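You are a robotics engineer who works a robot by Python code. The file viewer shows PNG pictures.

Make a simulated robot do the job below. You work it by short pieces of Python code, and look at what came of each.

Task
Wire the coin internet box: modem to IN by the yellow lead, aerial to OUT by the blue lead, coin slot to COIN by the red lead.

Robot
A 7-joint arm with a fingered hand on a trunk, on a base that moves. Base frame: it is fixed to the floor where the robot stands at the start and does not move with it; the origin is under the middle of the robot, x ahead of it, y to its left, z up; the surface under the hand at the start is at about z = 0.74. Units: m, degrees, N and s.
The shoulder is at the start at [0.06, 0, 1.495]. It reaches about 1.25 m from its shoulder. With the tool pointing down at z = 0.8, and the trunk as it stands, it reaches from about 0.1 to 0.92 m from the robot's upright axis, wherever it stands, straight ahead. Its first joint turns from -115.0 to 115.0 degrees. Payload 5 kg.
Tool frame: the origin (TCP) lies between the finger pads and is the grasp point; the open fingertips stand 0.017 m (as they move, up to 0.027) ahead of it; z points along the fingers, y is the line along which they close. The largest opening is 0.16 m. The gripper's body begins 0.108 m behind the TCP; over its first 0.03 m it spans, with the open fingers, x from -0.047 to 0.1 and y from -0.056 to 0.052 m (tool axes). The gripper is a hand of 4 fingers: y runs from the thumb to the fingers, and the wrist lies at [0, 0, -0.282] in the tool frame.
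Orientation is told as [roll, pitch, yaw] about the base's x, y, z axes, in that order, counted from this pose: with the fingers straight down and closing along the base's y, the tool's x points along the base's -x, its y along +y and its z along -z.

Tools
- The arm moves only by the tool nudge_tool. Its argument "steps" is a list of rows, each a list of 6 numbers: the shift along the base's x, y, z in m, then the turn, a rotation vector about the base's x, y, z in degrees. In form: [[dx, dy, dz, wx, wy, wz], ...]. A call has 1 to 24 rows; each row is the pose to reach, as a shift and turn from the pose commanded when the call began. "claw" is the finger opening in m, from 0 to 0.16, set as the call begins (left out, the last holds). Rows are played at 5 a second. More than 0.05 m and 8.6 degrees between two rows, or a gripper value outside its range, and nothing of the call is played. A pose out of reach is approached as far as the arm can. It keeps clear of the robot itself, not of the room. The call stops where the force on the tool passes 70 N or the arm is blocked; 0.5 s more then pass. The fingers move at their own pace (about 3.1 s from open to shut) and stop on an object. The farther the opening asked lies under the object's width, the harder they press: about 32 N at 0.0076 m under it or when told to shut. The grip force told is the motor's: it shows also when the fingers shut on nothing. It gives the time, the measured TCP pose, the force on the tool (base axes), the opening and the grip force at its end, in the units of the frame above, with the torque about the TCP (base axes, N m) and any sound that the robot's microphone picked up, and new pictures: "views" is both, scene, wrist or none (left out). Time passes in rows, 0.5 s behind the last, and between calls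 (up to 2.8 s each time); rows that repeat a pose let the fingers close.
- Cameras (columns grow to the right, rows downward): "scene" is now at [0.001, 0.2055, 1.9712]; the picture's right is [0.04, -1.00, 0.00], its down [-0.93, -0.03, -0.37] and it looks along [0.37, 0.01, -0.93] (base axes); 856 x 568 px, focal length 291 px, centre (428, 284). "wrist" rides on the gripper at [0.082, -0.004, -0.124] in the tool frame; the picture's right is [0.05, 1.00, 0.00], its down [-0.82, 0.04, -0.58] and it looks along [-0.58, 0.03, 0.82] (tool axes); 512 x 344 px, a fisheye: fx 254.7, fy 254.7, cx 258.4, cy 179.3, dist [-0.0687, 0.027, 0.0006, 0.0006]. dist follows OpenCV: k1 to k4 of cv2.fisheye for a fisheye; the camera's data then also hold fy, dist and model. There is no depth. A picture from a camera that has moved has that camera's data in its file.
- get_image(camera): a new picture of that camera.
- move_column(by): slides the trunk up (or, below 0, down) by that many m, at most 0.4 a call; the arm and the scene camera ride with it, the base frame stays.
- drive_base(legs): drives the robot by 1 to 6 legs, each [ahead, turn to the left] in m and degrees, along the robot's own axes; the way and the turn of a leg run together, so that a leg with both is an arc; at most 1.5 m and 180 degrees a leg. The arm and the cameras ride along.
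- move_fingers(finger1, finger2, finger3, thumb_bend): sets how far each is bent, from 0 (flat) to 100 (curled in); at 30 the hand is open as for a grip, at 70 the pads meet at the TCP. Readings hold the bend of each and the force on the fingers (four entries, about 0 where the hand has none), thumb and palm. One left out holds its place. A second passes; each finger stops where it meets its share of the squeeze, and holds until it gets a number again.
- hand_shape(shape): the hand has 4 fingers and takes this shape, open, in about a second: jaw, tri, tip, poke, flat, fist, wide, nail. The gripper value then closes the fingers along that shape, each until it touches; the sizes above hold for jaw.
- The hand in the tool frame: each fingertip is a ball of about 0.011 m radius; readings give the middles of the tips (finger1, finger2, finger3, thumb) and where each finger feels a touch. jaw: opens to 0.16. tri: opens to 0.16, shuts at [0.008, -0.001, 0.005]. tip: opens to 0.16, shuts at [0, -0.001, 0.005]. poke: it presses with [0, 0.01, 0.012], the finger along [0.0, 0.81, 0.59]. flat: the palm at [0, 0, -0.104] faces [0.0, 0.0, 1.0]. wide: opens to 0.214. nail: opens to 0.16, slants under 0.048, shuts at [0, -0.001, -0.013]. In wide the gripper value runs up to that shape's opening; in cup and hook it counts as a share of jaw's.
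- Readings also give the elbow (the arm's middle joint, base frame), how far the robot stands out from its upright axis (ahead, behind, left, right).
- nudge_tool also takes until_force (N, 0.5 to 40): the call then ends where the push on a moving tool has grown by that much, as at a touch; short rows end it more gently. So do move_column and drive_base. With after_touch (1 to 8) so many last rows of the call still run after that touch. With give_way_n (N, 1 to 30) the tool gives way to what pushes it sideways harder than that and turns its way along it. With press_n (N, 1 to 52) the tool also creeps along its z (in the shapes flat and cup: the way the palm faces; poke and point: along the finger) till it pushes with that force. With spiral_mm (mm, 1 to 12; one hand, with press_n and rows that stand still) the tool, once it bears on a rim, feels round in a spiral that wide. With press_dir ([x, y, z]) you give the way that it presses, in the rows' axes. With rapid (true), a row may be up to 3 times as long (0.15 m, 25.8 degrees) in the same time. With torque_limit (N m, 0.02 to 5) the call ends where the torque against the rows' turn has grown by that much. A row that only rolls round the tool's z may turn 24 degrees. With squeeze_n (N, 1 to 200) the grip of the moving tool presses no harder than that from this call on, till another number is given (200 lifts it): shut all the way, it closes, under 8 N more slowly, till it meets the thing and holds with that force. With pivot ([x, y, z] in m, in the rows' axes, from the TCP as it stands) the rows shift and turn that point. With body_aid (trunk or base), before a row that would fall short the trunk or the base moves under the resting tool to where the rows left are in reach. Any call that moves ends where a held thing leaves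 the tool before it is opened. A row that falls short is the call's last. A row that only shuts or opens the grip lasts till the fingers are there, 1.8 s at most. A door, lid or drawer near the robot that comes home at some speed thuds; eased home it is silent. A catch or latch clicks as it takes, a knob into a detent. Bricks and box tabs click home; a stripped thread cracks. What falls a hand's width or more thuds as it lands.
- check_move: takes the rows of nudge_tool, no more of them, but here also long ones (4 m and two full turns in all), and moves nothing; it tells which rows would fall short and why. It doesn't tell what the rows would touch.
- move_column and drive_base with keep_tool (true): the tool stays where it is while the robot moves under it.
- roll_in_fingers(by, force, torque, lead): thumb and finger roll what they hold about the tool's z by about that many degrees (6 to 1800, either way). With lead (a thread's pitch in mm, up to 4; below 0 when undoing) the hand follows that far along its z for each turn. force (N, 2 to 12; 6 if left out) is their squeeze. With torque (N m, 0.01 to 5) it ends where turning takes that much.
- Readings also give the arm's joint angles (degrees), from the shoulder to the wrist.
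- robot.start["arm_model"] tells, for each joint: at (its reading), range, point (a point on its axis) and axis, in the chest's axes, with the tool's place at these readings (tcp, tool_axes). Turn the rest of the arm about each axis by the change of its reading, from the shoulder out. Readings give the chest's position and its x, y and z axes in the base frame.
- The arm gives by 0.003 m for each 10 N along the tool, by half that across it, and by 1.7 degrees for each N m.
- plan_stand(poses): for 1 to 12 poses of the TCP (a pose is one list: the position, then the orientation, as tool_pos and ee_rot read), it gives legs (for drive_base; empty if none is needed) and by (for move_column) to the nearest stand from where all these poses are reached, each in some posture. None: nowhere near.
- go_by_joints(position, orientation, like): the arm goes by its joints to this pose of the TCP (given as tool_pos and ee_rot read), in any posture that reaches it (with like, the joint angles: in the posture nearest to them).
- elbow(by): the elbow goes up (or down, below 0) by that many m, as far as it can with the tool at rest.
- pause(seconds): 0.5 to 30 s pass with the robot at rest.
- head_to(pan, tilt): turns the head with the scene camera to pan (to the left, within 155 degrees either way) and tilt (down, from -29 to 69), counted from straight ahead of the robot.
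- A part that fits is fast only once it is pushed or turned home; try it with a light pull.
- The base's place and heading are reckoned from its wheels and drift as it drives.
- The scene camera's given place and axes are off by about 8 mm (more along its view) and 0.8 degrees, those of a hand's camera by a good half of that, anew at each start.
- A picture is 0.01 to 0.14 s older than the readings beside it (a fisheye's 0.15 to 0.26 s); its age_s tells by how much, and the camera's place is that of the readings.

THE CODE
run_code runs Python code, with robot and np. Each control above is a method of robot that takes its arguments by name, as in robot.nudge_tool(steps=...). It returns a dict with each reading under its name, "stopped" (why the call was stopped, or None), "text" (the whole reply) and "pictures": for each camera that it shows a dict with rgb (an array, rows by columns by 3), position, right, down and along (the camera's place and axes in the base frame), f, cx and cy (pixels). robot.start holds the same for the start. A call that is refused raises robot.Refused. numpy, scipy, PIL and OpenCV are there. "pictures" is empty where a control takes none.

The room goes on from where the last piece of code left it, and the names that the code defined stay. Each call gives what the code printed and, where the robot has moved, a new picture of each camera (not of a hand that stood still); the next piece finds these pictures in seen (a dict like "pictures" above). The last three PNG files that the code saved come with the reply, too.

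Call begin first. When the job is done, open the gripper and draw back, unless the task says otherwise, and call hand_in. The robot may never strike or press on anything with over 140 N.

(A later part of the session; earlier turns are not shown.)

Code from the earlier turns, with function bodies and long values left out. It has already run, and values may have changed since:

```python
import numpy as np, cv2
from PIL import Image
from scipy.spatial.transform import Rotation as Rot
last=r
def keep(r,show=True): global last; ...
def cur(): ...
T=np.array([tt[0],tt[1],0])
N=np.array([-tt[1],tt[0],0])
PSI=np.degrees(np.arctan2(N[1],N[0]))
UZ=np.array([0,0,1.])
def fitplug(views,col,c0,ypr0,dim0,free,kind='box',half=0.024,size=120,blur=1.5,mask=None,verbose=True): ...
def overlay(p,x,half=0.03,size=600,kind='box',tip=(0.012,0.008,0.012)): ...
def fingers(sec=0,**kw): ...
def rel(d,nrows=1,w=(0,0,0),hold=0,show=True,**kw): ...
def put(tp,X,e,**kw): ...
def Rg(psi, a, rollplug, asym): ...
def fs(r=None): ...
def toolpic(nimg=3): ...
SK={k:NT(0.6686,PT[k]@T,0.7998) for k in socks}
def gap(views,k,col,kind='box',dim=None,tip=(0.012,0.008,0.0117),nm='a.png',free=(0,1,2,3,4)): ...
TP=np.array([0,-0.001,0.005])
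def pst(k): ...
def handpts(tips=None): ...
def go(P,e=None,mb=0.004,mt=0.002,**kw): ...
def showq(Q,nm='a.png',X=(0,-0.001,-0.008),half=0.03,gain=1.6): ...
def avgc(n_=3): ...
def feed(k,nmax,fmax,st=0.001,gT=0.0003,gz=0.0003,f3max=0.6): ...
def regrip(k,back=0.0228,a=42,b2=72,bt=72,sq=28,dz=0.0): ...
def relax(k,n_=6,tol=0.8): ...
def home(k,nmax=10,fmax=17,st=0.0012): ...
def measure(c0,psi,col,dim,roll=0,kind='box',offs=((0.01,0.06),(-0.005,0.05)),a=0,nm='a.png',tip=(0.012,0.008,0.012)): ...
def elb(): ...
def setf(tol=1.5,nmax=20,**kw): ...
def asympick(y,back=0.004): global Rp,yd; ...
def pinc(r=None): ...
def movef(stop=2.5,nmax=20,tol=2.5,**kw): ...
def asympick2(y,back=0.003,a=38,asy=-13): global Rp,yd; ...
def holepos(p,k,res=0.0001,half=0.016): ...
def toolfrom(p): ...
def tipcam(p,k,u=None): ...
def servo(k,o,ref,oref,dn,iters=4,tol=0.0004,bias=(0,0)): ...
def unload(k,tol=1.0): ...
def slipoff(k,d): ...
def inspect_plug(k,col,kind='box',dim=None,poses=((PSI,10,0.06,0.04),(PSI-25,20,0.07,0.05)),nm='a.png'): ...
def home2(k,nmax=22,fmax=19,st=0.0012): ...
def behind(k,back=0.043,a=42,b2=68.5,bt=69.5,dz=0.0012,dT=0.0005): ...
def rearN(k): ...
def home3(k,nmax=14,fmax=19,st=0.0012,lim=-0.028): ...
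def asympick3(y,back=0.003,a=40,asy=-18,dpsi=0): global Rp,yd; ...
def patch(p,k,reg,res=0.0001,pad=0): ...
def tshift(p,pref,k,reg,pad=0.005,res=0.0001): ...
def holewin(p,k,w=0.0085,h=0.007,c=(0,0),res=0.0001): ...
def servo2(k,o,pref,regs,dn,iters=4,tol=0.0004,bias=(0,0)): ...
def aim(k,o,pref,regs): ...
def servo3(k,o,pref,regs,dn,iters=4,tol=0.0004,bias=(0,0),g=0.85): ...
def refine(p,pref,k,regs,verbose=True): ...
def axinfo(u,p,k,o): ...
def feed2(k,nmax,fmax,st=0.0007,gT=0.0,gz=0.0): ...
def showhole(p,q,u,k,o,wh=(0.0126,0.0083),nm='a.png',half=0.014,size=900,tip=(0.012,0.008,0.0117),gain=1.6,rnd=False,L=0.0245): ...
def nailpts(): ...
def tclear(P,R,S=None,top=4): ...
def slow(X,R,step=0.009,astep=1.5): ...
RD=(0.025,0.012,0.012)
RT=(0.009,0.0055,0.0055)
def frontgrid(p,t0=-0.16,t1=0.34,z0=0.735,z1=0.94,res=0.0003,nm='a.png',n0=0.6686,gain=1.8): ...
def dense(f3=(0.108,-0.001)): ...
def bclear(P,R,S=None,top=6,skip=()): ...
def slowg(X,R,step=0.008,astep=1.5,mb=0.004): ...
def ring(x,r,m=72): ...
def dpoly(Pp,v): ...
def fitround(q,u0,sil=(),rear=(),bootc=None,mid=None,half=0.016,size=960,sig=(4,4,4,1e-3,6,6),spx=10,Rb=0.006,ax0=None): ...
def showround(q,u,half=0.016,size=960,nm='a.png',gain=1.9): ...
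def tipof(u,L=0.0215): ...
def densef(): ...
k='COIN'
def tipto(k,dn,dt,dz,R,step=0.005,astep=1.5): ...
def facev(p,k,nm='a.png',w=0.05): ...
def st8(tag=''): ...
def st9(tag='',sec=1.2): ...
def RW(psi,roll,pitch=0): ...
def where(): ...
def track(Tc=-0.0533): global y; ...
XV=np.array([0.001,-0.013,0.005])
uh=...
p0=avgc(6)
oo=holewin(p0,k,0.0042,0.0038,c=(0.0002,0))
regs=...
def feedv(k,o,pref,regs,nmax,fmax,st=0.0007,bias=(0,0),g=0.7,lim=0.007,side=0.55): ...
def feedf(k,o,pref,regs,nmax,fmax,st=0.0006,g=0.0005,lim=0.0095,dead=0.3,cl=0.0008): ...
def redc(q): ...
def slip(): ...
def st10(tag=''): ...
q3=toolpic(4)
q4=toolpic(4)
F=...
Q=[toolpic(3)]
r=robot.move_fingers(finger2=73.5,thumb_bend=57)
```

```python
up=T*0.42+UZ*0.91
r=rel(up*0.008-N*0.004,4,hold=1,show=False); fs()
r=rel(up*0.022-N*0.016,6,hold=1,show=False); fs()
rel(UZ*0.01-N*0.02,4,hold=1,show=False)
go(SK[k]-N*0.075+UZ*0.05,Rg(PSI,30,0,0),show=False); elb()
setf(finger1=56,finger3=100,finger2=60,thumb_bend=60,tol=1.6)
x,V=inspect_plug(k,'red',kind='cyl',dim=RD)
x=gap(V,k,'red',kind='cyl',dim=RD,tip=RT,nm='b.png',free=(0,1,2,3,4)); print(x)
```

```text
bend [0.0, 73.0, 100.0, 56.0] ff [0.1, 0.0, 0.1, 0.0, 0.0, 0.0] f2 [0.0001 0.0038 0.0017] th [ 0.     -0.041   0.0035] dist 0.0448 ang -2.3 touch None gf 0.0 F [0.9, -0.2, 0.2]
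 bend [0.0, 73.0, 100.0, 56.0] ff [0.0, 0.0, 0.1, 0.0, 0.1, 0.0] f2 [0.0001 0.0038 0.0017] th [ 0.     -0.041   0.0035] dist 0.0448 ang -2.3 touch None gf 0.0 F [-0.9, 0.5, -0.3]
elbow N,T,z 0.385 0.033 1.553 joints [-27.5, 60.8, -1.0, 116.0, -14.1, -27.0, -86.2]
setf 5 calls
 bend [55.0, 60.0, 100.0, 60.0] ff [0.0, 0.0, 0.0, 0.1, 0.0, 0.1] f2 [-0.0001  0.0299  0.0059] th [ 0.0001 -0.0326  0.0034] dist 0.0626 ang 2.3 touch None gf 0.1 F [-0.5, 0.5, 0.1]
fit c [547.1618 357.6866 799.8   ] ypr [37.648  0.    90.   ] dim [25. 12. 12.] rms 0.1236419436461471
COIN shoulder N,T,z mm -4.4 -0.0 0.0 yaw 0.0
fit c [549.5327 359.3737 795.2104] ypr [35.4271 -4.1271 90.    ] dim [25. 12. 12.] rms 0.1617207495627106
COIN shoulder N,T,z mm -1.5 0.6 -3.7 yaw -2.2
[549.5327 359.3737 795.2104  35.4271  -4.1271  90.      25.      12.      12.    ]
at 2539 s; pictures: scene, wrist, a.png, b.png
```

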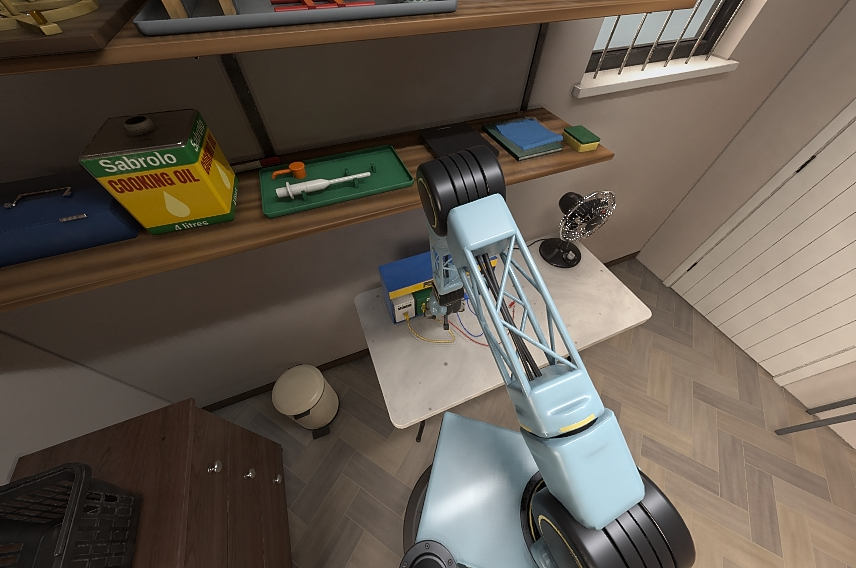

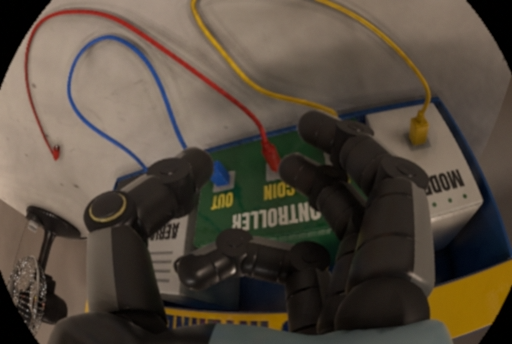

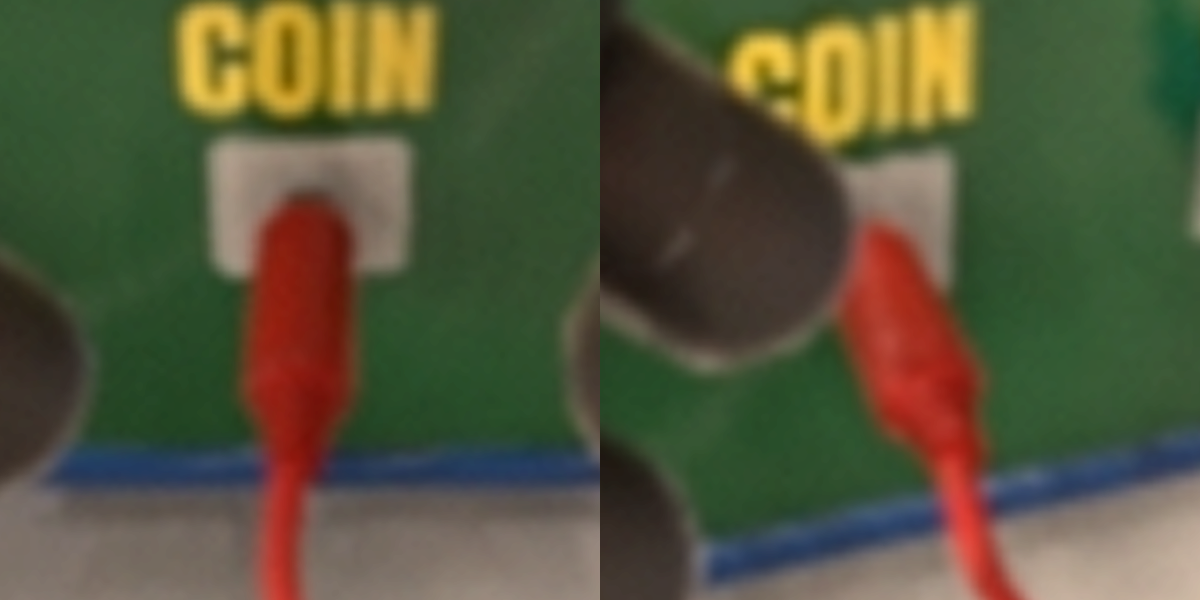

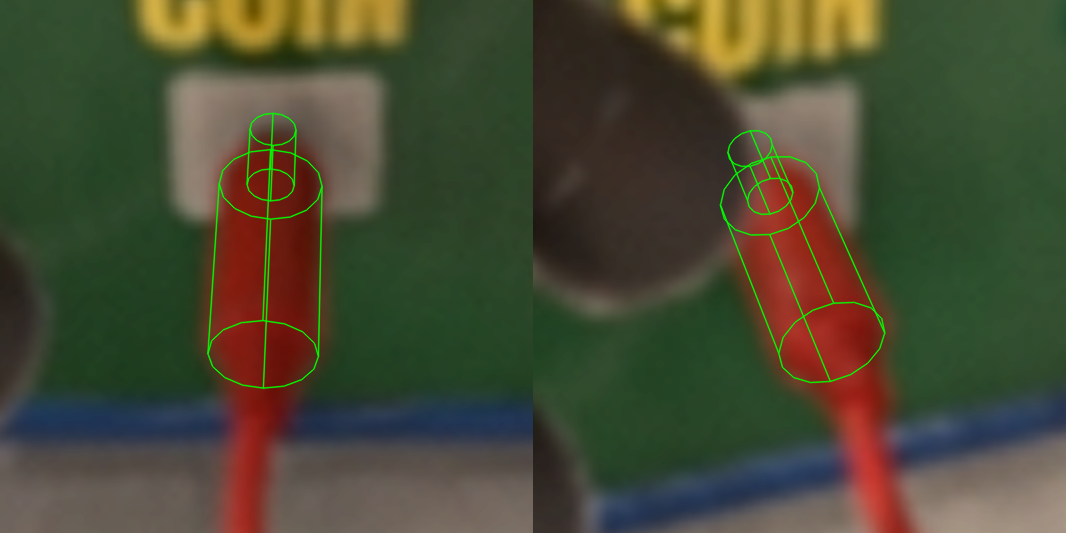

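```python
setf(finger1=32,finger3=100,finger2=62,thumb_bend=62,tol=1.6)
Rh=Rg(PSI,42,0,0); Xh=SK[k]-N*0.044-T*0.001-UZ*0.001
print(bclear(SK[k]-N*0.030-Rh@TP,Rh,densef(),top=6))
put(TP,Xh+UZ*0.04-N*0.01,Rh,show=False); put(TP,Xh+UZ*0.015,Rh,show=False,step=0.008)
r=put(TP,Xh,Rh,show=False,step=0.004); rel([0,0,0],hold=2,squeeze_n=28,show=False); pst(k); elb()
Q=[toolpic(3)]
setf(finger2=67,thumb_bend=66,tol=1.2); keep(robot.pause(seconds=0.6),False); pst(k)
Q.append(toolpic(3)); showq(Q,X=(0,-0.001,0.005),half=0.025,gain=2.0)
```

```text
setf 3 calls
 bend [33.0, 62.0, 100.0, 62.0] ff [0.0, 0.1, 0.1, 0.0, 0.0, 0.0] f2 [0.0006 0.0251 0.0051] th [-0.0007 -0.0288  0.0038] dist 0.0539 ang 1.4 touch None gf 0.0 F [0.0, -0.3, 0.5]
[(-0.0, 'bIN', 'dip2'), (0.3, 'bOUT', 'thd'), (3.8, 'pOUT', 'thumb d'), (4.4, 'pIN', 'd2'), (17.3, 'ctrl', 'th'), (27.7, 'table', 'f1')]
 pinch N,T,z mm -44.6 0.5 -0.5  F N,T,z 0.2 -0.3 -0.2  M 0.0 -0.02 -0.01 ff [0.0, 0.1, 0.0, 0.0, 0.0, 0.0] w 0.1046 []
elbow N,T,z 0.418 -0.019 1.471 joints [-35.0, 70.5, -9.1, 112.7, -14.6, -46.2, -78.4]
setf 1 calls
 bend [32.0, 67.0, 100.0, 66.0] ff [0.0, 0.1, 0.0, 0.0, 0.1, 0.0] f2 [-0.0011  0.0168  0.0059] th [-0.0004 -0.0216  0.0042] dist 0.0384 ang 2.5 touch None gf 0.0 F [0.4, 0.9, -0.4]
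 pinch N,T,z mm -44.5 0.5 -0.5  F N,T,z 0.3 -0.1 -0.4  M -0.01 -0.01 0.0 ff [0.1, 0.0, 0.0, 0.0, 0.0, 0.1] w 0.0967 []
at 2549 s; pictures: scene, wrist, a.png
```

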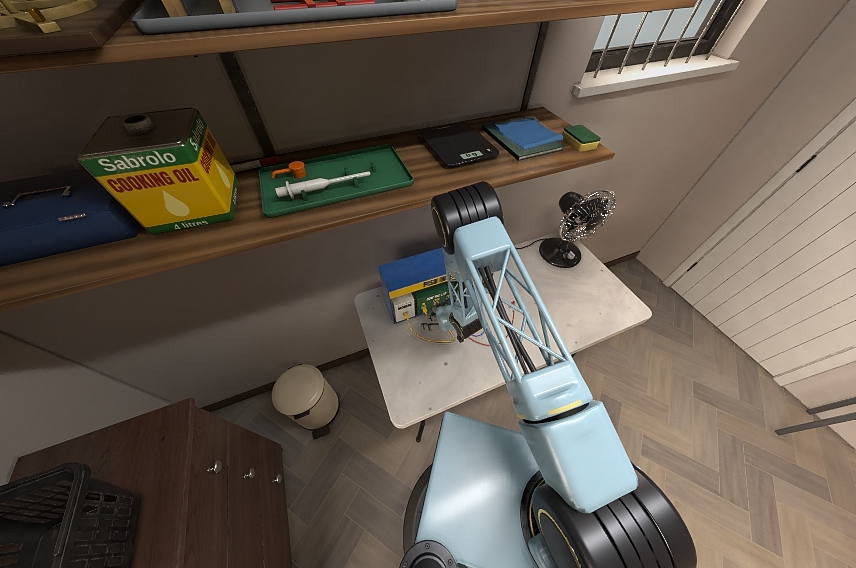

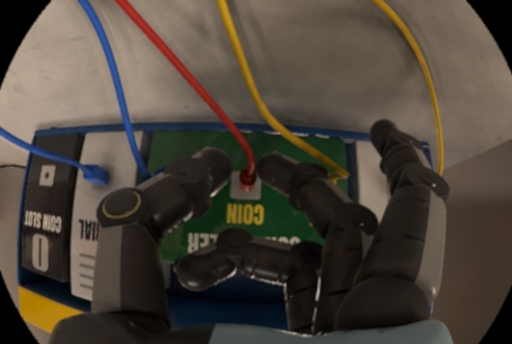

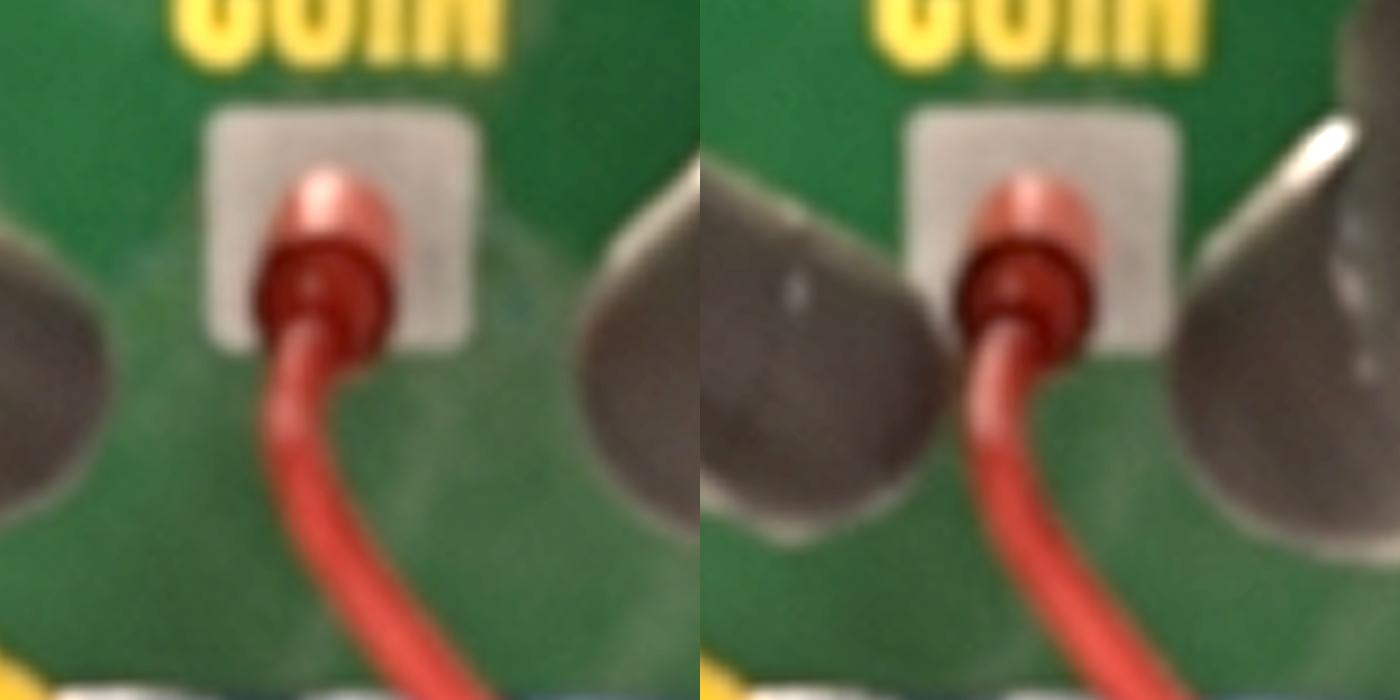

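```python
rel(-T*0.0018+UZ*0.0015,2,hold=2,show=False); pst(k)
fingers(finger2=69.5); fingers(thumb_bend=69.2); keep(robot.pause(seconds=0.8),False); pst(k); fs()
Q=[toolpic(3)]
rel(N*0.003,3,hold=2,show=False); keep(robot.pause(seconds=0.6),False); pst(k); fs()
Q.append(toolpic(3)); showq(Q,X=(0,-0.001,0.005),half=0.025,gain=2.0)
```

```text
pinch N,T,z mm -45.1 -1.4 1.2  F N,T,z -0.6 -0.4 0.3  M -0.03 -0.03 0.01 ff [0.0, 0.1, 0.0, 0.0, 0.0, 0.0] w 0.0967 []
bend [32.0, 69.0, 100.0, 66.0] ff [0.0, 0.1, 0.1, 0.1, 0.0, 0.0] tips [[0.0302, 0.0871, 0.0054], [0.0003, 0.0134, 0.0054], [-0.0303, -0.0243, -0.0526], [-0.0004, -0.0216, 0.0042]] w 0.0967 gf 0.1
bend [32.0, 69.0, 100.0, 69.0] ff [0.1, 0.0, 0.1, 0.1, 0.0, 0.0] tips [[0.0302, 0.0871, 0.0054], [0.0003, 0.0134, 0.0054], [-0.0303, -0.0243, -0.0526], [-0.0002, -0.0154, 0.004]] w 0.0911 gf 0.1
 pinch N,T,z mm -45.1 -1.4 1.2  F N,T,z -0.0 -0.0 -0.2  M 0.01 -0.01 -0.01 ff [0.1, 0.0, 0.0, 0.0, 0.0, 0.1] w 0.0911 []
 bend [32.0, 69.0, 100.0, 69.0] ff [0.1, 0.0, 0.0, 0.0, 0.0, 0.1] f2 [0.0003 0.0134 0.0054] th [-0.0002 -0.0154  0.004 ] dist 0.0288 ang 2.8 touch None gf 0.1 F [-0.4, -0.3, -0.1]
 pinch N,T,z mm -41.1 -0.2 0.6  F N,T,z 0.0 -0.5 -0.0  M 0.0 0.0 -0.03 ff [0.0, 0.0, 0.0, 0.1, 0.2, 0.0] w 0.0911 []
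 bend [32.0, 69.0, 100.0, 69.0] ff [0.0, 0.0, 0.0, 0.1, 0.2, 0.0] f2 [0.0003 0.0134 0.0054] th [-0.0002 -0.0154  0.004 ] dist 0.0288 ang 2.8 touch None gf 0.2 F [-1.1, 0.1, -0.1]
at 2555 s; pictures: scene, wrist, a.png
```

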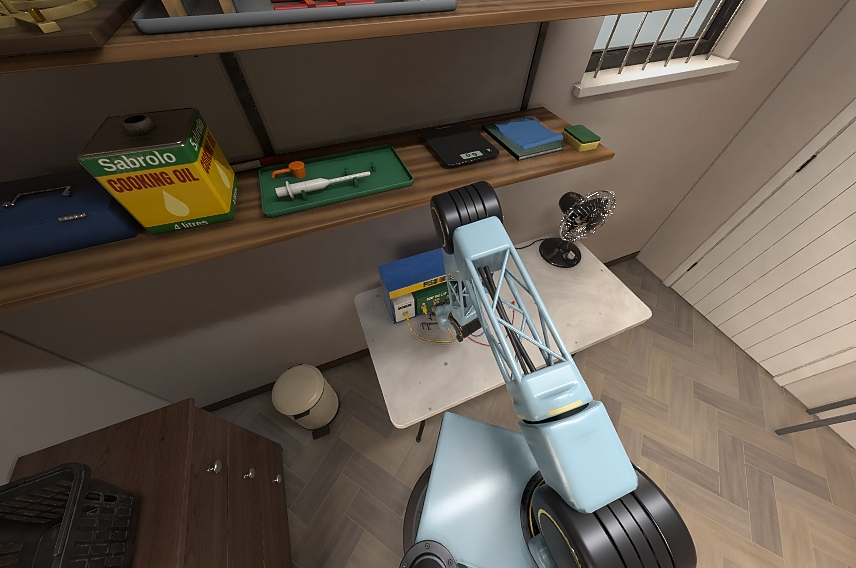

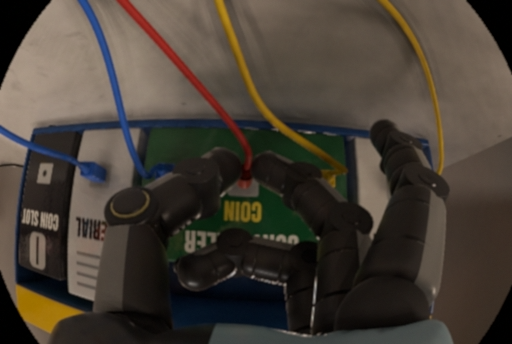

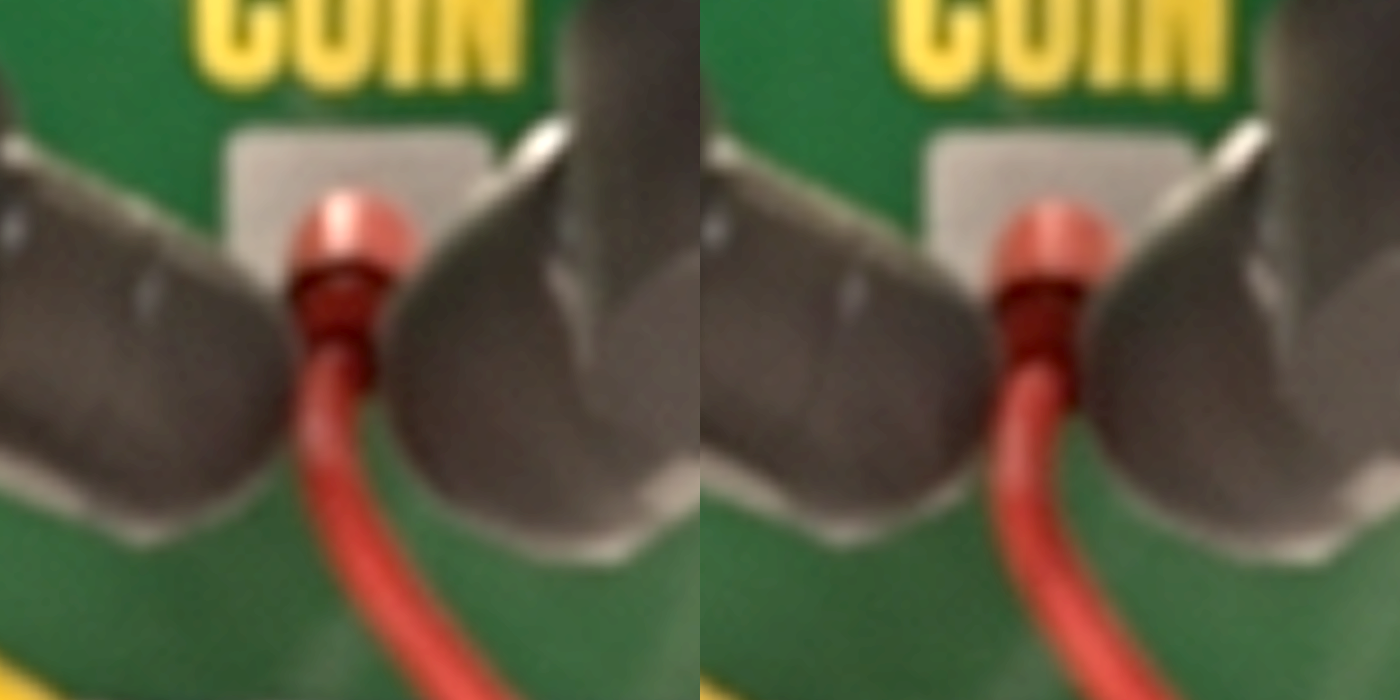

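```python
home3(k,nmax=11,fmax=13,st=0.001,lim=-0.029); fs()
showq([toolpic(3)],X=(0,-0.001,0.005),half=0.025,gain=2.0)
```

```text
pinch N,T,z mm -40.5 -3.2 1.2  F N,T,z -0.2 -0.5 -0.2  M -0.03 0.0 -0.01 ff [0.1, 0.3, 0.1, 0.0, 0.3, 0.0] w 0.0911 []
      touch N [-38.5] dist 0.0288
 pinch N,T,z mm -39.9 -3.2 1.4  F N,T,z 0.1 0.1 -0.5  M 0.03 -0.02 0.01 ff [0.0, 0.2, 0.1, 0.1, 0.5, 0.0] w 0.0913 []
      touch N [-37.3, -38.2] dist 0.0288
 pinch N,T,z mm -39.1 -1.3 2.3  F N,T,z -0.5 -0.1 0.0  M -0.01 0.01 0.04 ff [0.0, 0.6, 0.1, 0.0, 0.4, 0.0] w 0.091 []
      touch N [-36.8, -38.2] dist 0.0266
 pinch N,T,z mm -39.0 -1.1 2.2  F N,T,z 0.2 0.2 0.1  M -0.05 -0.02 -0.01 ff [0.0, 0.1, 0.0, 0.0, 0.0, 0.0] w 0.0906 ['stopped in row 3: the held thing left the tool; the commanded pose is now the measured one']
      touch N [] dist 0.0261
 pinch N,T,z mm -38.1 -0.9 -0.4  F N,T,z -0.4 0.1 -0.0  M -0.03 -0.02 -0.02 ff [0.1, 0.1, 0.0, 0.0, 0.2, 0.0] w 0.0911 []
      touch N [] dist 0.0273
 pinch N,T,z mm -37.0 -1.1 0.1  F N,T,z -0.4 -0.3 0.1  M 0.01 -0.0 0.02 ff [0.1, 0.8, 0.0, 0.1, 0.4, 0.1] w 0.0912 []
      touch N [-34.5, -34.3] dist 0.0284
 pinch N,T,z mm -37.2 -0.5 0.7  F N,T,z -0.1 0.5 0.0  M -0.03 0.02 0.0 ff [0.0, 0.3, 0.0, 0.0, 0.5, 0.0] w 0.0916 ['stopped in row 3: the held thing left the tool; the commanded pose is now the measured one']
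      touch N [-33.8, -29.6] dist 0.0286
 pinch N,T,z mm -37.1 -0.3 0.6  F N,T,z -0.3 -0.6 0.0  M -0.01 -0.02 -0.03 ff [0.1, 0.1, 0.0, 0.0, 0.5, 0.0] w 0.0914 ['stopped in row 2: the held thing left the tool; the commanded pose is now the measured one']
      touch N [-33.4] dist 0.0274
 pinch N,T,z mm -35.7 -1.5 0.8  F N,T,z -1.4 -0.0 0.1  M -0.01 0.0 -0.01 ff [0.1, 0.7, 0.1, 0.0, 0.3, 0.0] w 0.092 []
      touch N [-29.8, -31.8] dist 0.0281
 pinch N,T,z mm -34.1 -1.4 1.6  F N,T,z -2.3 -0.1 0.8  M 0.05 -0.01 -0.01 ff [0.1, 0.5, 0.1, 0.0, 0.2, 0.0] w 0.0929 []
      touch N [-29.6] dist 0.0292
 pinch N,T,z mm -34.2 -1.4 2.0  F N,T,z -3.3 0.1 1.2  M -0.03 -0.03 -0.02 ff [0.0, 1.9, 0.1, 0.1, 0.6, 0.0] w 0.0922 []
      touch N [-28.9, -29.3] dist 0.027
 bend [32.0, 70.0, 100.0, 67.0] ff [0.0, 1.9, 0.1, 0.1, 0.6, 0.0] f2 [0.     0.0101 0.0074] th [ 0.0001 -0.0165  0.0028] dist 0.027 ang 9.8 touch [None, [-0.0009, 0.0021, 0.012], None, [-0.0013, -0.0084, 0.0108]] gf 1.1 F [-1.7, 0.0, 1.9]
at 2566 s; pictures: scene, wrist, a.png
```

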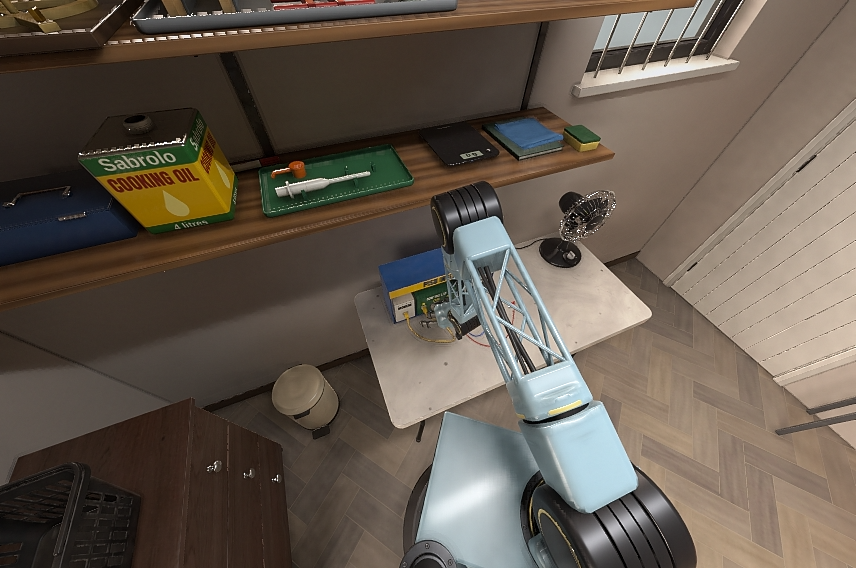

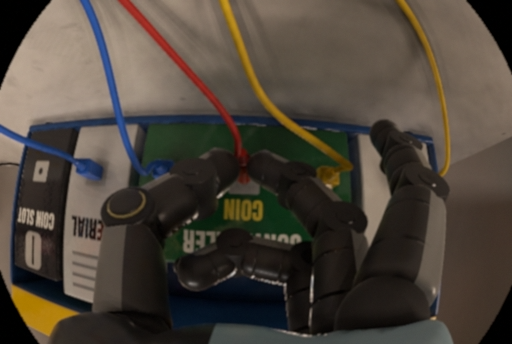

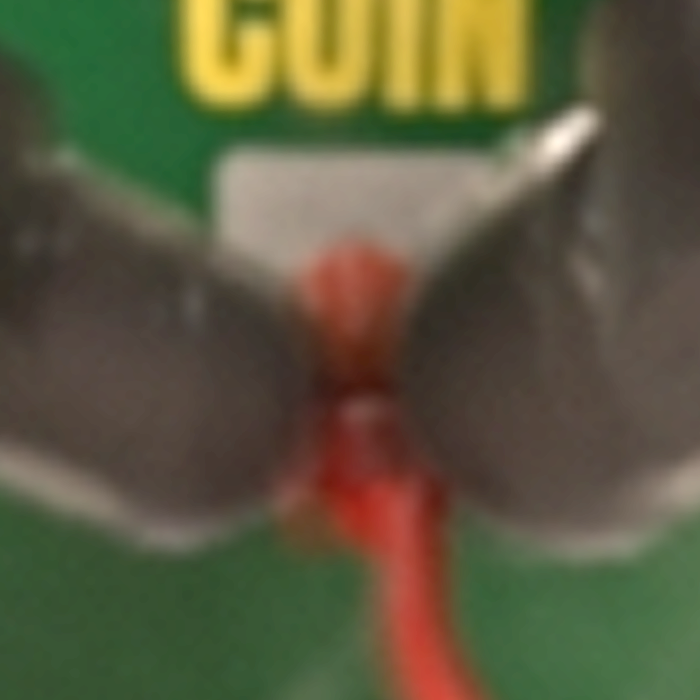

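```python
rel(-N*0.003,2,hold=2,show=False); pst(k); Q=[toolpic(3)]
fingers(finger2=66,thumb_bend=65); rel(-N*0.004,2,hold=2,show=False); keep(robot.pause(seconds=0.8),False); pst(k); fs()
Q.append(toolpic(3)); showq(Q,X=(0,-0.001,0.005),half=0.025,gain=2.0)
```

```text
pinch N,T,z mm -35.4 -1.9 1.7  F N,T,z -0.7 -0.1 0.3  M 0.02 -0.04 0.0 ff [0.0, 0.8, 0.0, 0.0, 0.0, 0.1] w 0.0968 []
bend [32.0, 66.0, 100.0, 65.0] ff [0.0, 0.1, 0.1, 0.0, 0.0, 0.0] tips [[0.0302, 0.0871, 0.0054], [-0.0007, 0.0191, 0.0056], [-0.0303, -0.0243, -0.0526], [-0.0004, -0.0233, 0.0041]] w 0.0982 gf 0.1
 pinch N,T,z mm -40.5 -0.8 1.5  F N,T,z 0.1 -0.0 -0.1  M -0.01 0.01 0.03 ff [0.0, 0.0, 0.0, 0.0, 0.1, 0.0] w 0.0982 []
 bend [32.0, 66.0, 100.0, 65.0] ff [0.0, 0.0, 0.0, 0.0, 0.1, 0.0] f2 [-0.0007  0.0191  0.0056] th [-0.0004 -0.0233  0.0041] dist 0.0424 ang 2.0 touch None gf 0.1 F [-0.5, -0.4, -0.1]
at 2571 s; pictures: scene, wrist, a.png
```

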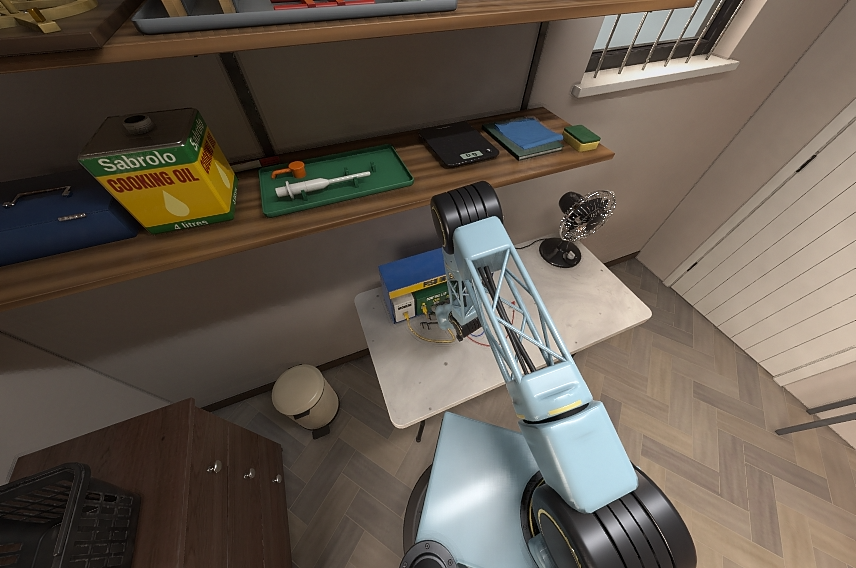

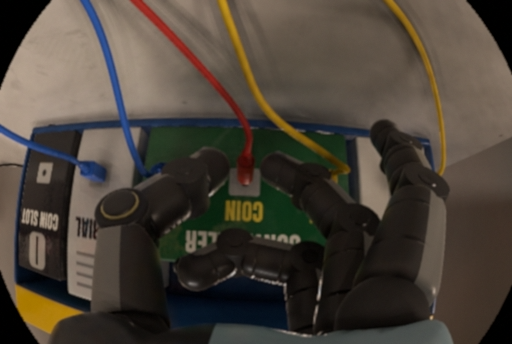

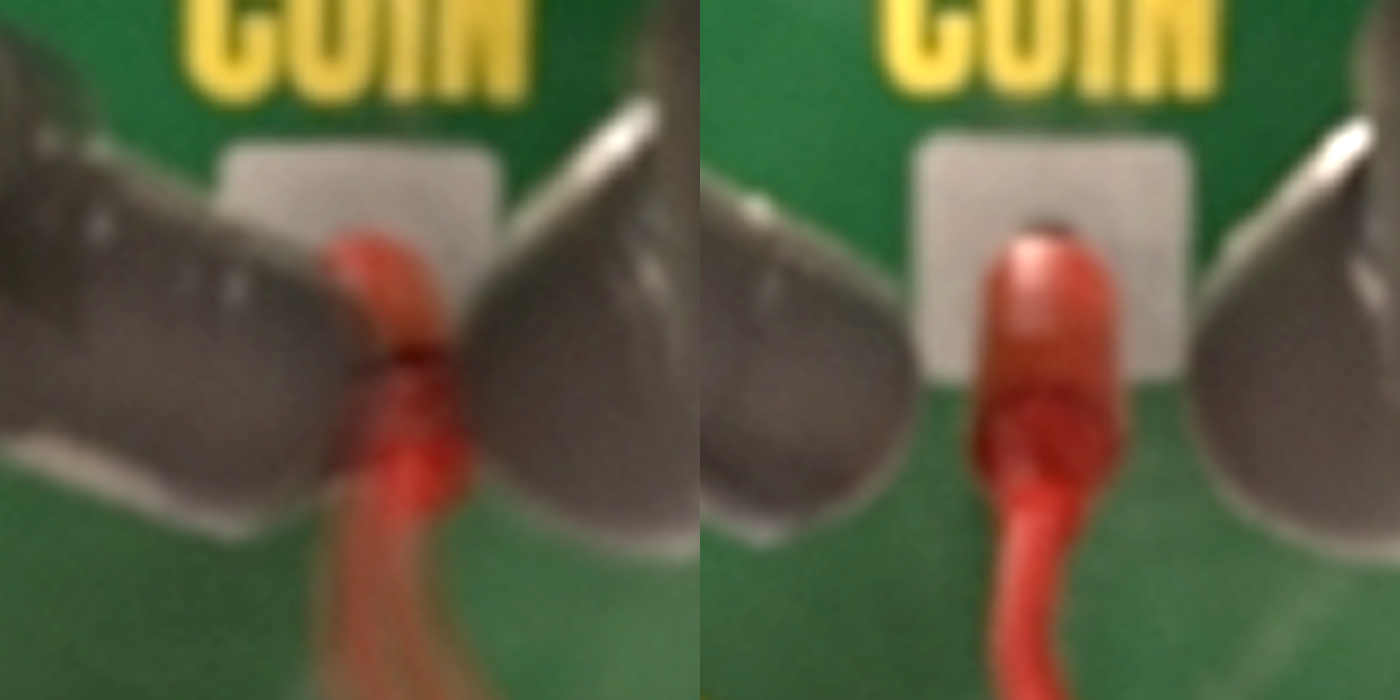

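```python
V=[avgc(3)]
rel(UZ*0.012,4,hold=1,show=False); rel(UZ*0.025-N*0.005,5,hold=1,show=False); keep(robot.pause(seconds=0.6),False); fs(); V.append(avgc(3))
setf(finger1=0,finger2=60,thumb_bend=54,tol=2)
put(TP,SK[k]-N*0.06+UZ*0.04,Rg(PSI,15,0,0),show=False); keep(robot.pause(seconds=0.6),False); V.append(avgc(3))
put(TP,SK[k]-N*0.075+UZ*0.045+T*0.0,Rg(PSI+25,25,0,0),show=False); keep(robot.pause(seconds=0.6),False); V.append(avgc(3))
xp=fitplug(V,'red',SK[k]-N*0.019-UZ*0.005,[PSI,-15,0],RD,[0,1,2,3,4],kind='cyl')
def plugrel(x,k):
    c=x[:3]/1000; ax=Rot.from_euler('ZYX',x[3:6],degrees=True).as_matrix()[:,0]
    for nm,s in(('centre',0),('shoulder',0.0125),('tip',0.0215)):
        f=c+ax*s-SK[k]; print(nm,np.round([f@N*1000,f@T*1000,f[2]*1000],1),end=' ')
    print('yaw(left+)',round(x[3]-PSI,1),'pitch up',round(-x[4],1))
plugrel(xp,k)
Image.fromarray(np.hstack([overlay(p,xp,size=500,kind='cyl',tip=RT) for p in V])).save('a.png')
```

```text
bend [32.0, 66.0, 100.0, 65.0] ff [0.0, 0.0, 0.1, 0.0, 0.0, 0.0] f2 [-0.0007  0.0191  0.0056] th [-0.0004 -0.0233  0.0041] dist 0.0424 ang 2.0 touch None gf 0.0 F [0.1, 0.4, 0.5]
setf 2 calls
 bend [0.0, 60.0, 100.0, 55.0] ff [0.0, 0.0, 0.1, 0.0, 0.0, 0.1] f2 [-0.0001  0.0292  0.0065] th [ 0.0006 -0.043   0.0036] dist 0.0723 ang 2.3 touch None gf 0.0 F [0.9, 0.2, 0.5]
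fit c [545.2462 357.4527 794.7075] ypr [ 36.274 -14.427   0.   ] dim [25. 12. 12.] rms 0.22073485830339948
centre [-18.6  -1.   -5.1] shoulder [-6.4 -0.7 -2. ] tip [ 2.3 -0.5  0.3] yaw(left+) -1.4 pitch up 14.4
at 2580 s; pictures: scene, wrist, a.png
```

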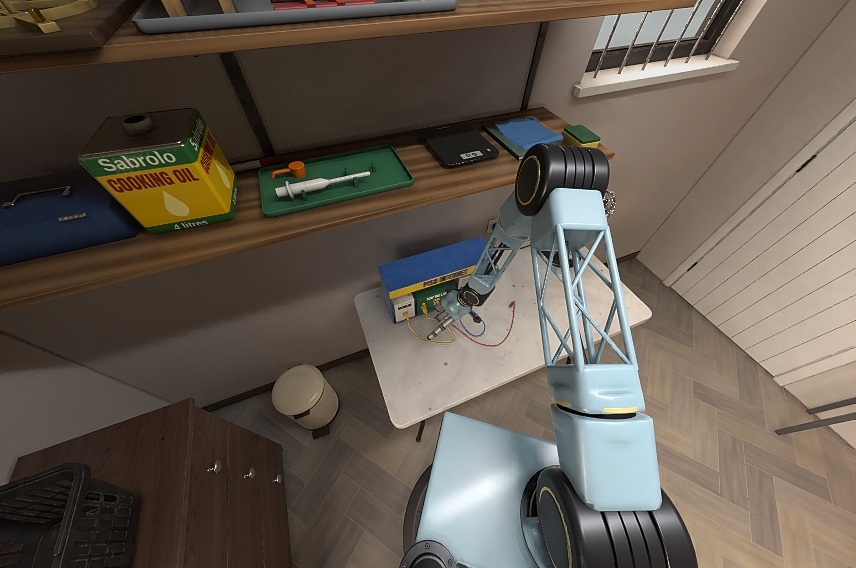

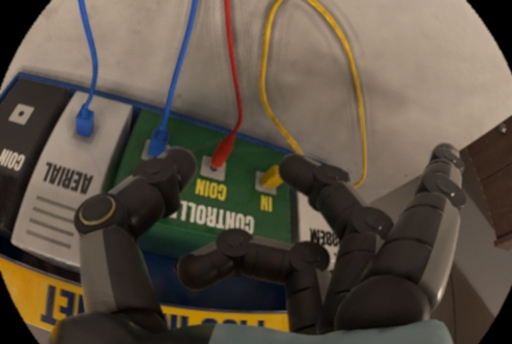

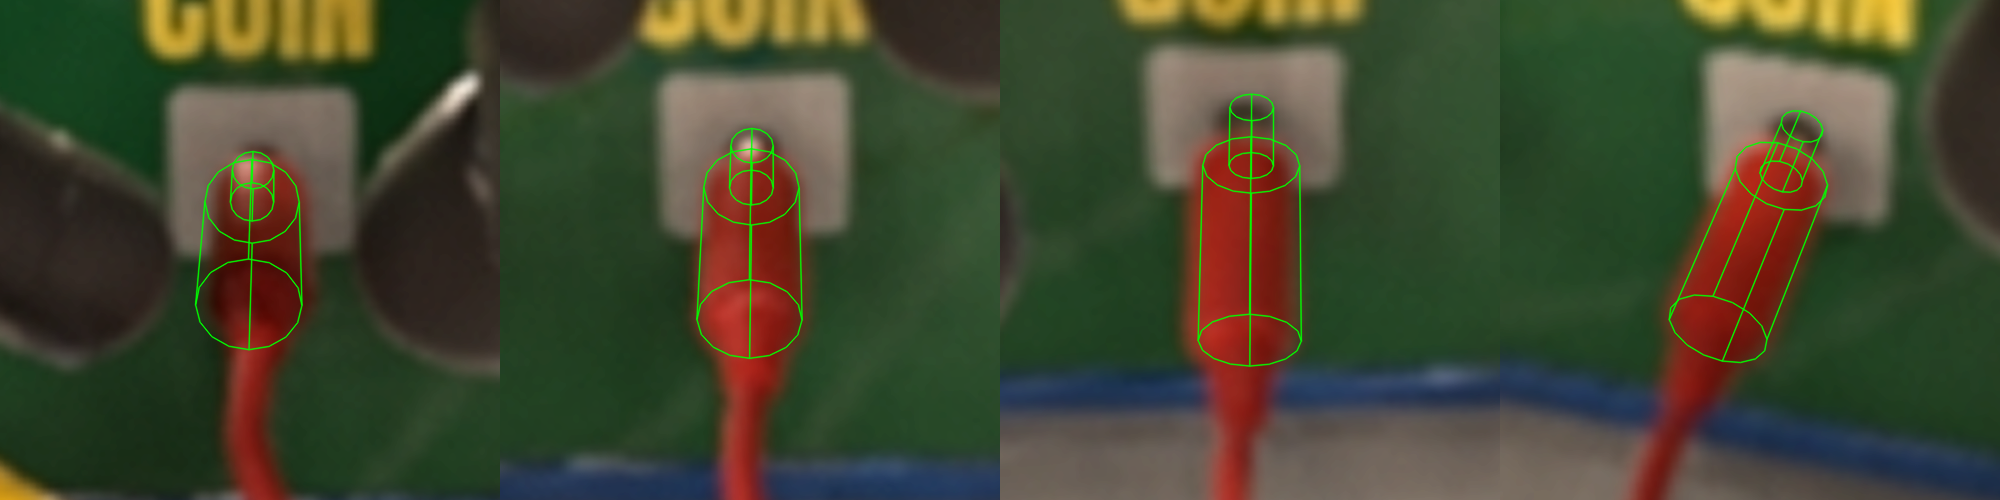

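```python
put(TP,SK[k]-N*0.09+UZ*0.06,Rg(PSI,45,0,0),show=False); elb()
r=robot.hand_shape(shape='tip'); keep(r,False)
for cl in (0.02,0.012,0.007):
    rel([0,0,0],1,hold=8,claw=cl,squeeze_n=8,show=False); print(cl,last['grip_width'],last['bend'],last['fingertips'])
Q=[toolpic(3)]; showq(Q,X=(0,-0.001,0.005),half=0.025,gain=2.0)
tips=np.array(last['fingertips'])
def densef(tips=None):
    S=handpts(tips); D={s[2]:s for s in S}
    def add(a,b,nm):
        for s in np.linspace(0,1,5)[1:-1]: S.append((a[0]*(1-s)+b[0]*s,a[1]*(1-s)+b[1]*s,nm))
    thd=(D['th'][0]+np.array([0,-0.02,-0.021]),0.014,'thd'); S.append(thd); add(D['th'],thd,'thumb d'); add(thd,D['thk'],'thumb p')
    for i in '123': add(D['f'+i],D['dip'+i],'d'+i); add(D['dip'+i],D['pip'+i],'m'+i)
    return S
t2=tips.copy(); t2[0]=[0.03,0.091,0.006]; t2[2]=[-0.03,0.091,0.006]
for a in (45,50,55):
  for yw in (0,3):
    R=Rg(PSI+yw,a,0,0); print(a,yw,'home',bclear(SK[k]-N*0.0316-R@TP,R,densef(t2),top=4),'droop',bclear(SK[k]-N*0.0373-UZ*0.0105-R@TP,R,densef(tips),top=4))
```

```text
elbow N,T,z 0.394 0.04 1.526 joints [-27.0, 63.8, -2.2, 123.6, -12.1, -52.6, -89.2]
0.02 0.0198 [2.0, 65.0, 2.0, 65.0] [[0.0303, 0.1246, -0.0153], [0.0005, 0.0203, 0.0055], [-0.0299, 0.1215, -0.0128], [0.0004, -0.0218, 0.004]]
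0.012 0.0118 [1.0, 67.0, 2.0, 67.0] [[0.0303, 0.1246, -0.0153], [-0.0004, 0.0164, 0.0065], [-0.0304, 0.1241, -0.0153], [0.0, -0.0194, 0.0046]]
0.007 0.0066 [1.0, 68.0, 3.0, 68.0] [[0.0302, 0.1238, -0.014], [0.0003, 0.014, 0.0069], [-0.0308, 0.1221, -0.0122], [0.0003, -0.0156, 0.0038]]
45 0 home [(-1.4, 'modem', 'f3'), (-0.1, 'ctrl', 'f3'), (8.7, 'bIN', 'dip2'), (11.0, 'bOUT', 'thd')] droop [(7.5, 'pmodem', 'f3'), (9.6, 'bIN', 'dip2'), (11.3, 'bOUT', 'thd'), (12.2, 'bmodem', 'f3')]
45 3 home [(3.2, 'modem', 'f3'), (4.6, 'ctrl', 'f3'), (9.7, 'bOUT', 'thd'), (10.0, 'bIN', 'dip2')] droop [(9.3, 'pmodem', 'f3'), (9.5, 'bOUT', 'thd'), (11.3, 'bIN', 'dip2'), (12.0, 'bmodem', 'f3')]
50 0 home [(0.4, 'modem', 'f3'), (1.5, 'ctrl', 'f3'), (8.7, 'bIN', 'dip2'), (10.9, 'bOUT', 'thd')] droop [(8.8, 'pmodem', 'f3'), (10.2, 'bIN', 'dip2'), (12.1, 'bOUT', 'thd'), (12.7, 'bmodem', 'f3')]
50 3 home [(5.0, 'modem', 'f3'), (6.3, 'ctrl', 'f3'), (9.4, 'bOUT', 'thd'), (10.1, 'bIN', 'dip2')] droop [(10.3, 'bOUT', 'thd'), (11.3, 'pmodem', 'f3'), (12.0, 'bIN', 'dip2'), (12.7, 'bmodem', 'f3')]
55 0 home [(2.4, 'modem', 'f3'), (3.3, 'ctrl', 'f3'), (8.6, 'bIN', 'dip2'), (10.9, 'bOUT', 'thd')] droop [(10.2, 'pmodem', 'f3'), (10.8, 'bIN', 'dip2'), (12.9, 'bOUT', 'thd'), (13.1, 'bmodem', 'f3')]
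55 3 home [(7.0, 'modem', 'f3'), (8.1, 'ctrl', 'f3'), (9.3, 'bOUT', 'thd'), (10.2, 'bIN', 'dip2')] droop [(11.0, 'bOUT', 'thd'), (12.7, 'bIN', 'dip2'), (13.3, 'bmodem', 'f3'), (13.5, 'pmodem', 'f3')]
at 2591 s; pictures: scene, wrist, a.png
```

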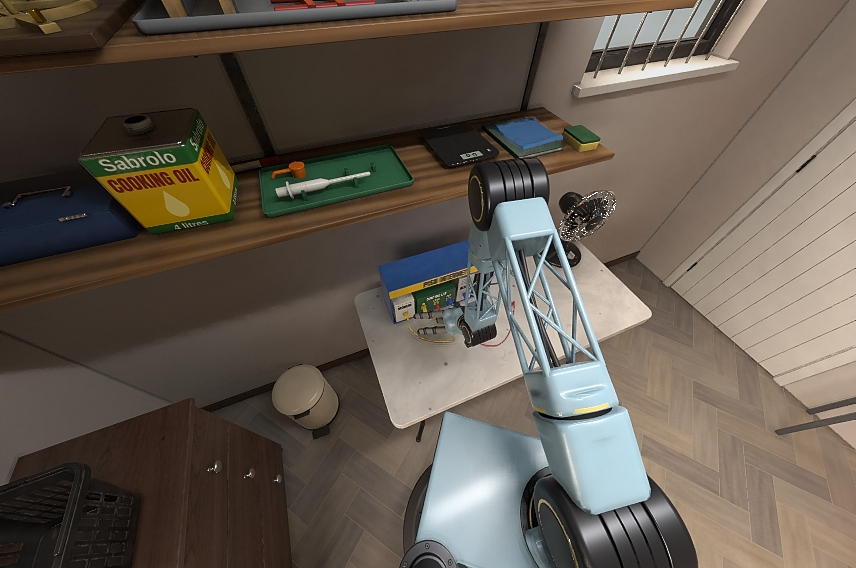

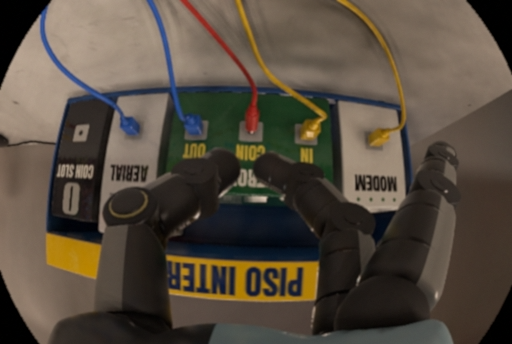

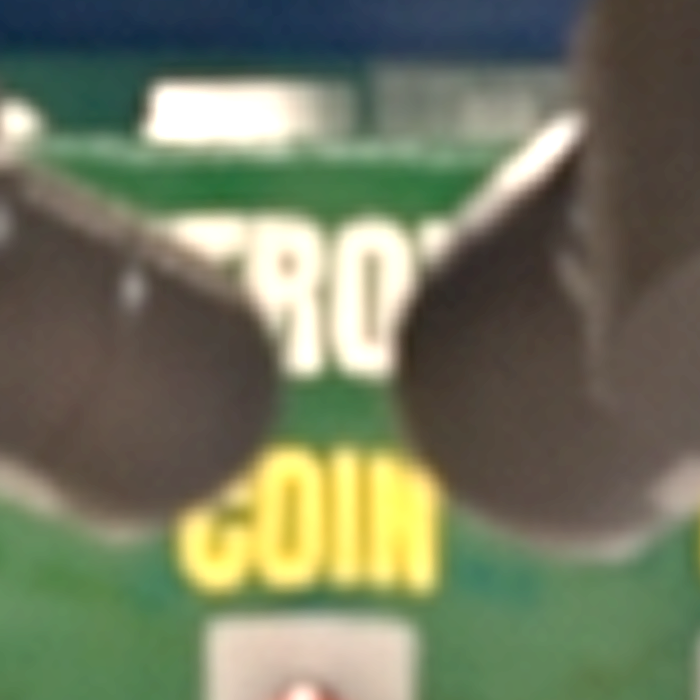

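```python
rel([0,0,0],1,hold=6,claw=0.018,squeeze_n=6,show=False)
Rh=Rg(PSI+2,50,0,0)
c=xp[:3]/1000; ax=Rot.from_euler('ZYX',xp[3:6],degrees=True).as_matrix()[:,0]; Xb=c-ax*(0.0125+0.0075); print((Xb-SK[k])@N,(Xb-SK[k])@T,(Xb-SK[k])[2])
put(TP,Xb+UZ*0.045-N*0.012,Rh,show=False); put(TP,Xb+UZ*0.018-N*0.002,Rh,show=False,step=0.008); keep(robot.pause(seconds=0.6),False); pst(k); Q=[toolpic(2)]
r=put(TP,Xb+UZ*0.002,Rh,show=False,step=0.003,until_force=3); print(r['stopped']); keep(robot.pause(seconds=0.6),False); pst(k); elb()
Q.append(toolpic(3)); showq(Q,X=(0,-0.001,0.005),half=0.025,gain=2.0)
```

```text
-0.03791447359633154 -0.0014766493284359631 -0.010075463596284417
 pinch N,T,z mm -38.0 -0.5 6.6  F N,T,z 0.0 -0.2 0.2  M 0.0 0.0 -0.01 ff [0.0, 0.1, 0.0, 0.1, 0.0, 0.0] w 0.0172 []
None
 pinch N,T,z mm -38.5 -3.1 -8.5  F N,T,z 0.3 0.0 -0.0  M -0.0 0.02 -0.01 ff [0.1, 0.1, 0.1, 0.1, 0.0, 0.0] w 0.0172 []
elbow N,T,z 0.419 0.042 1.438 joints [-26.9, 74.0, -1.6, 112.2, -13.4, -56.5, -89.8]
at 2598 s; pictures: scene, wrist, a.png
```

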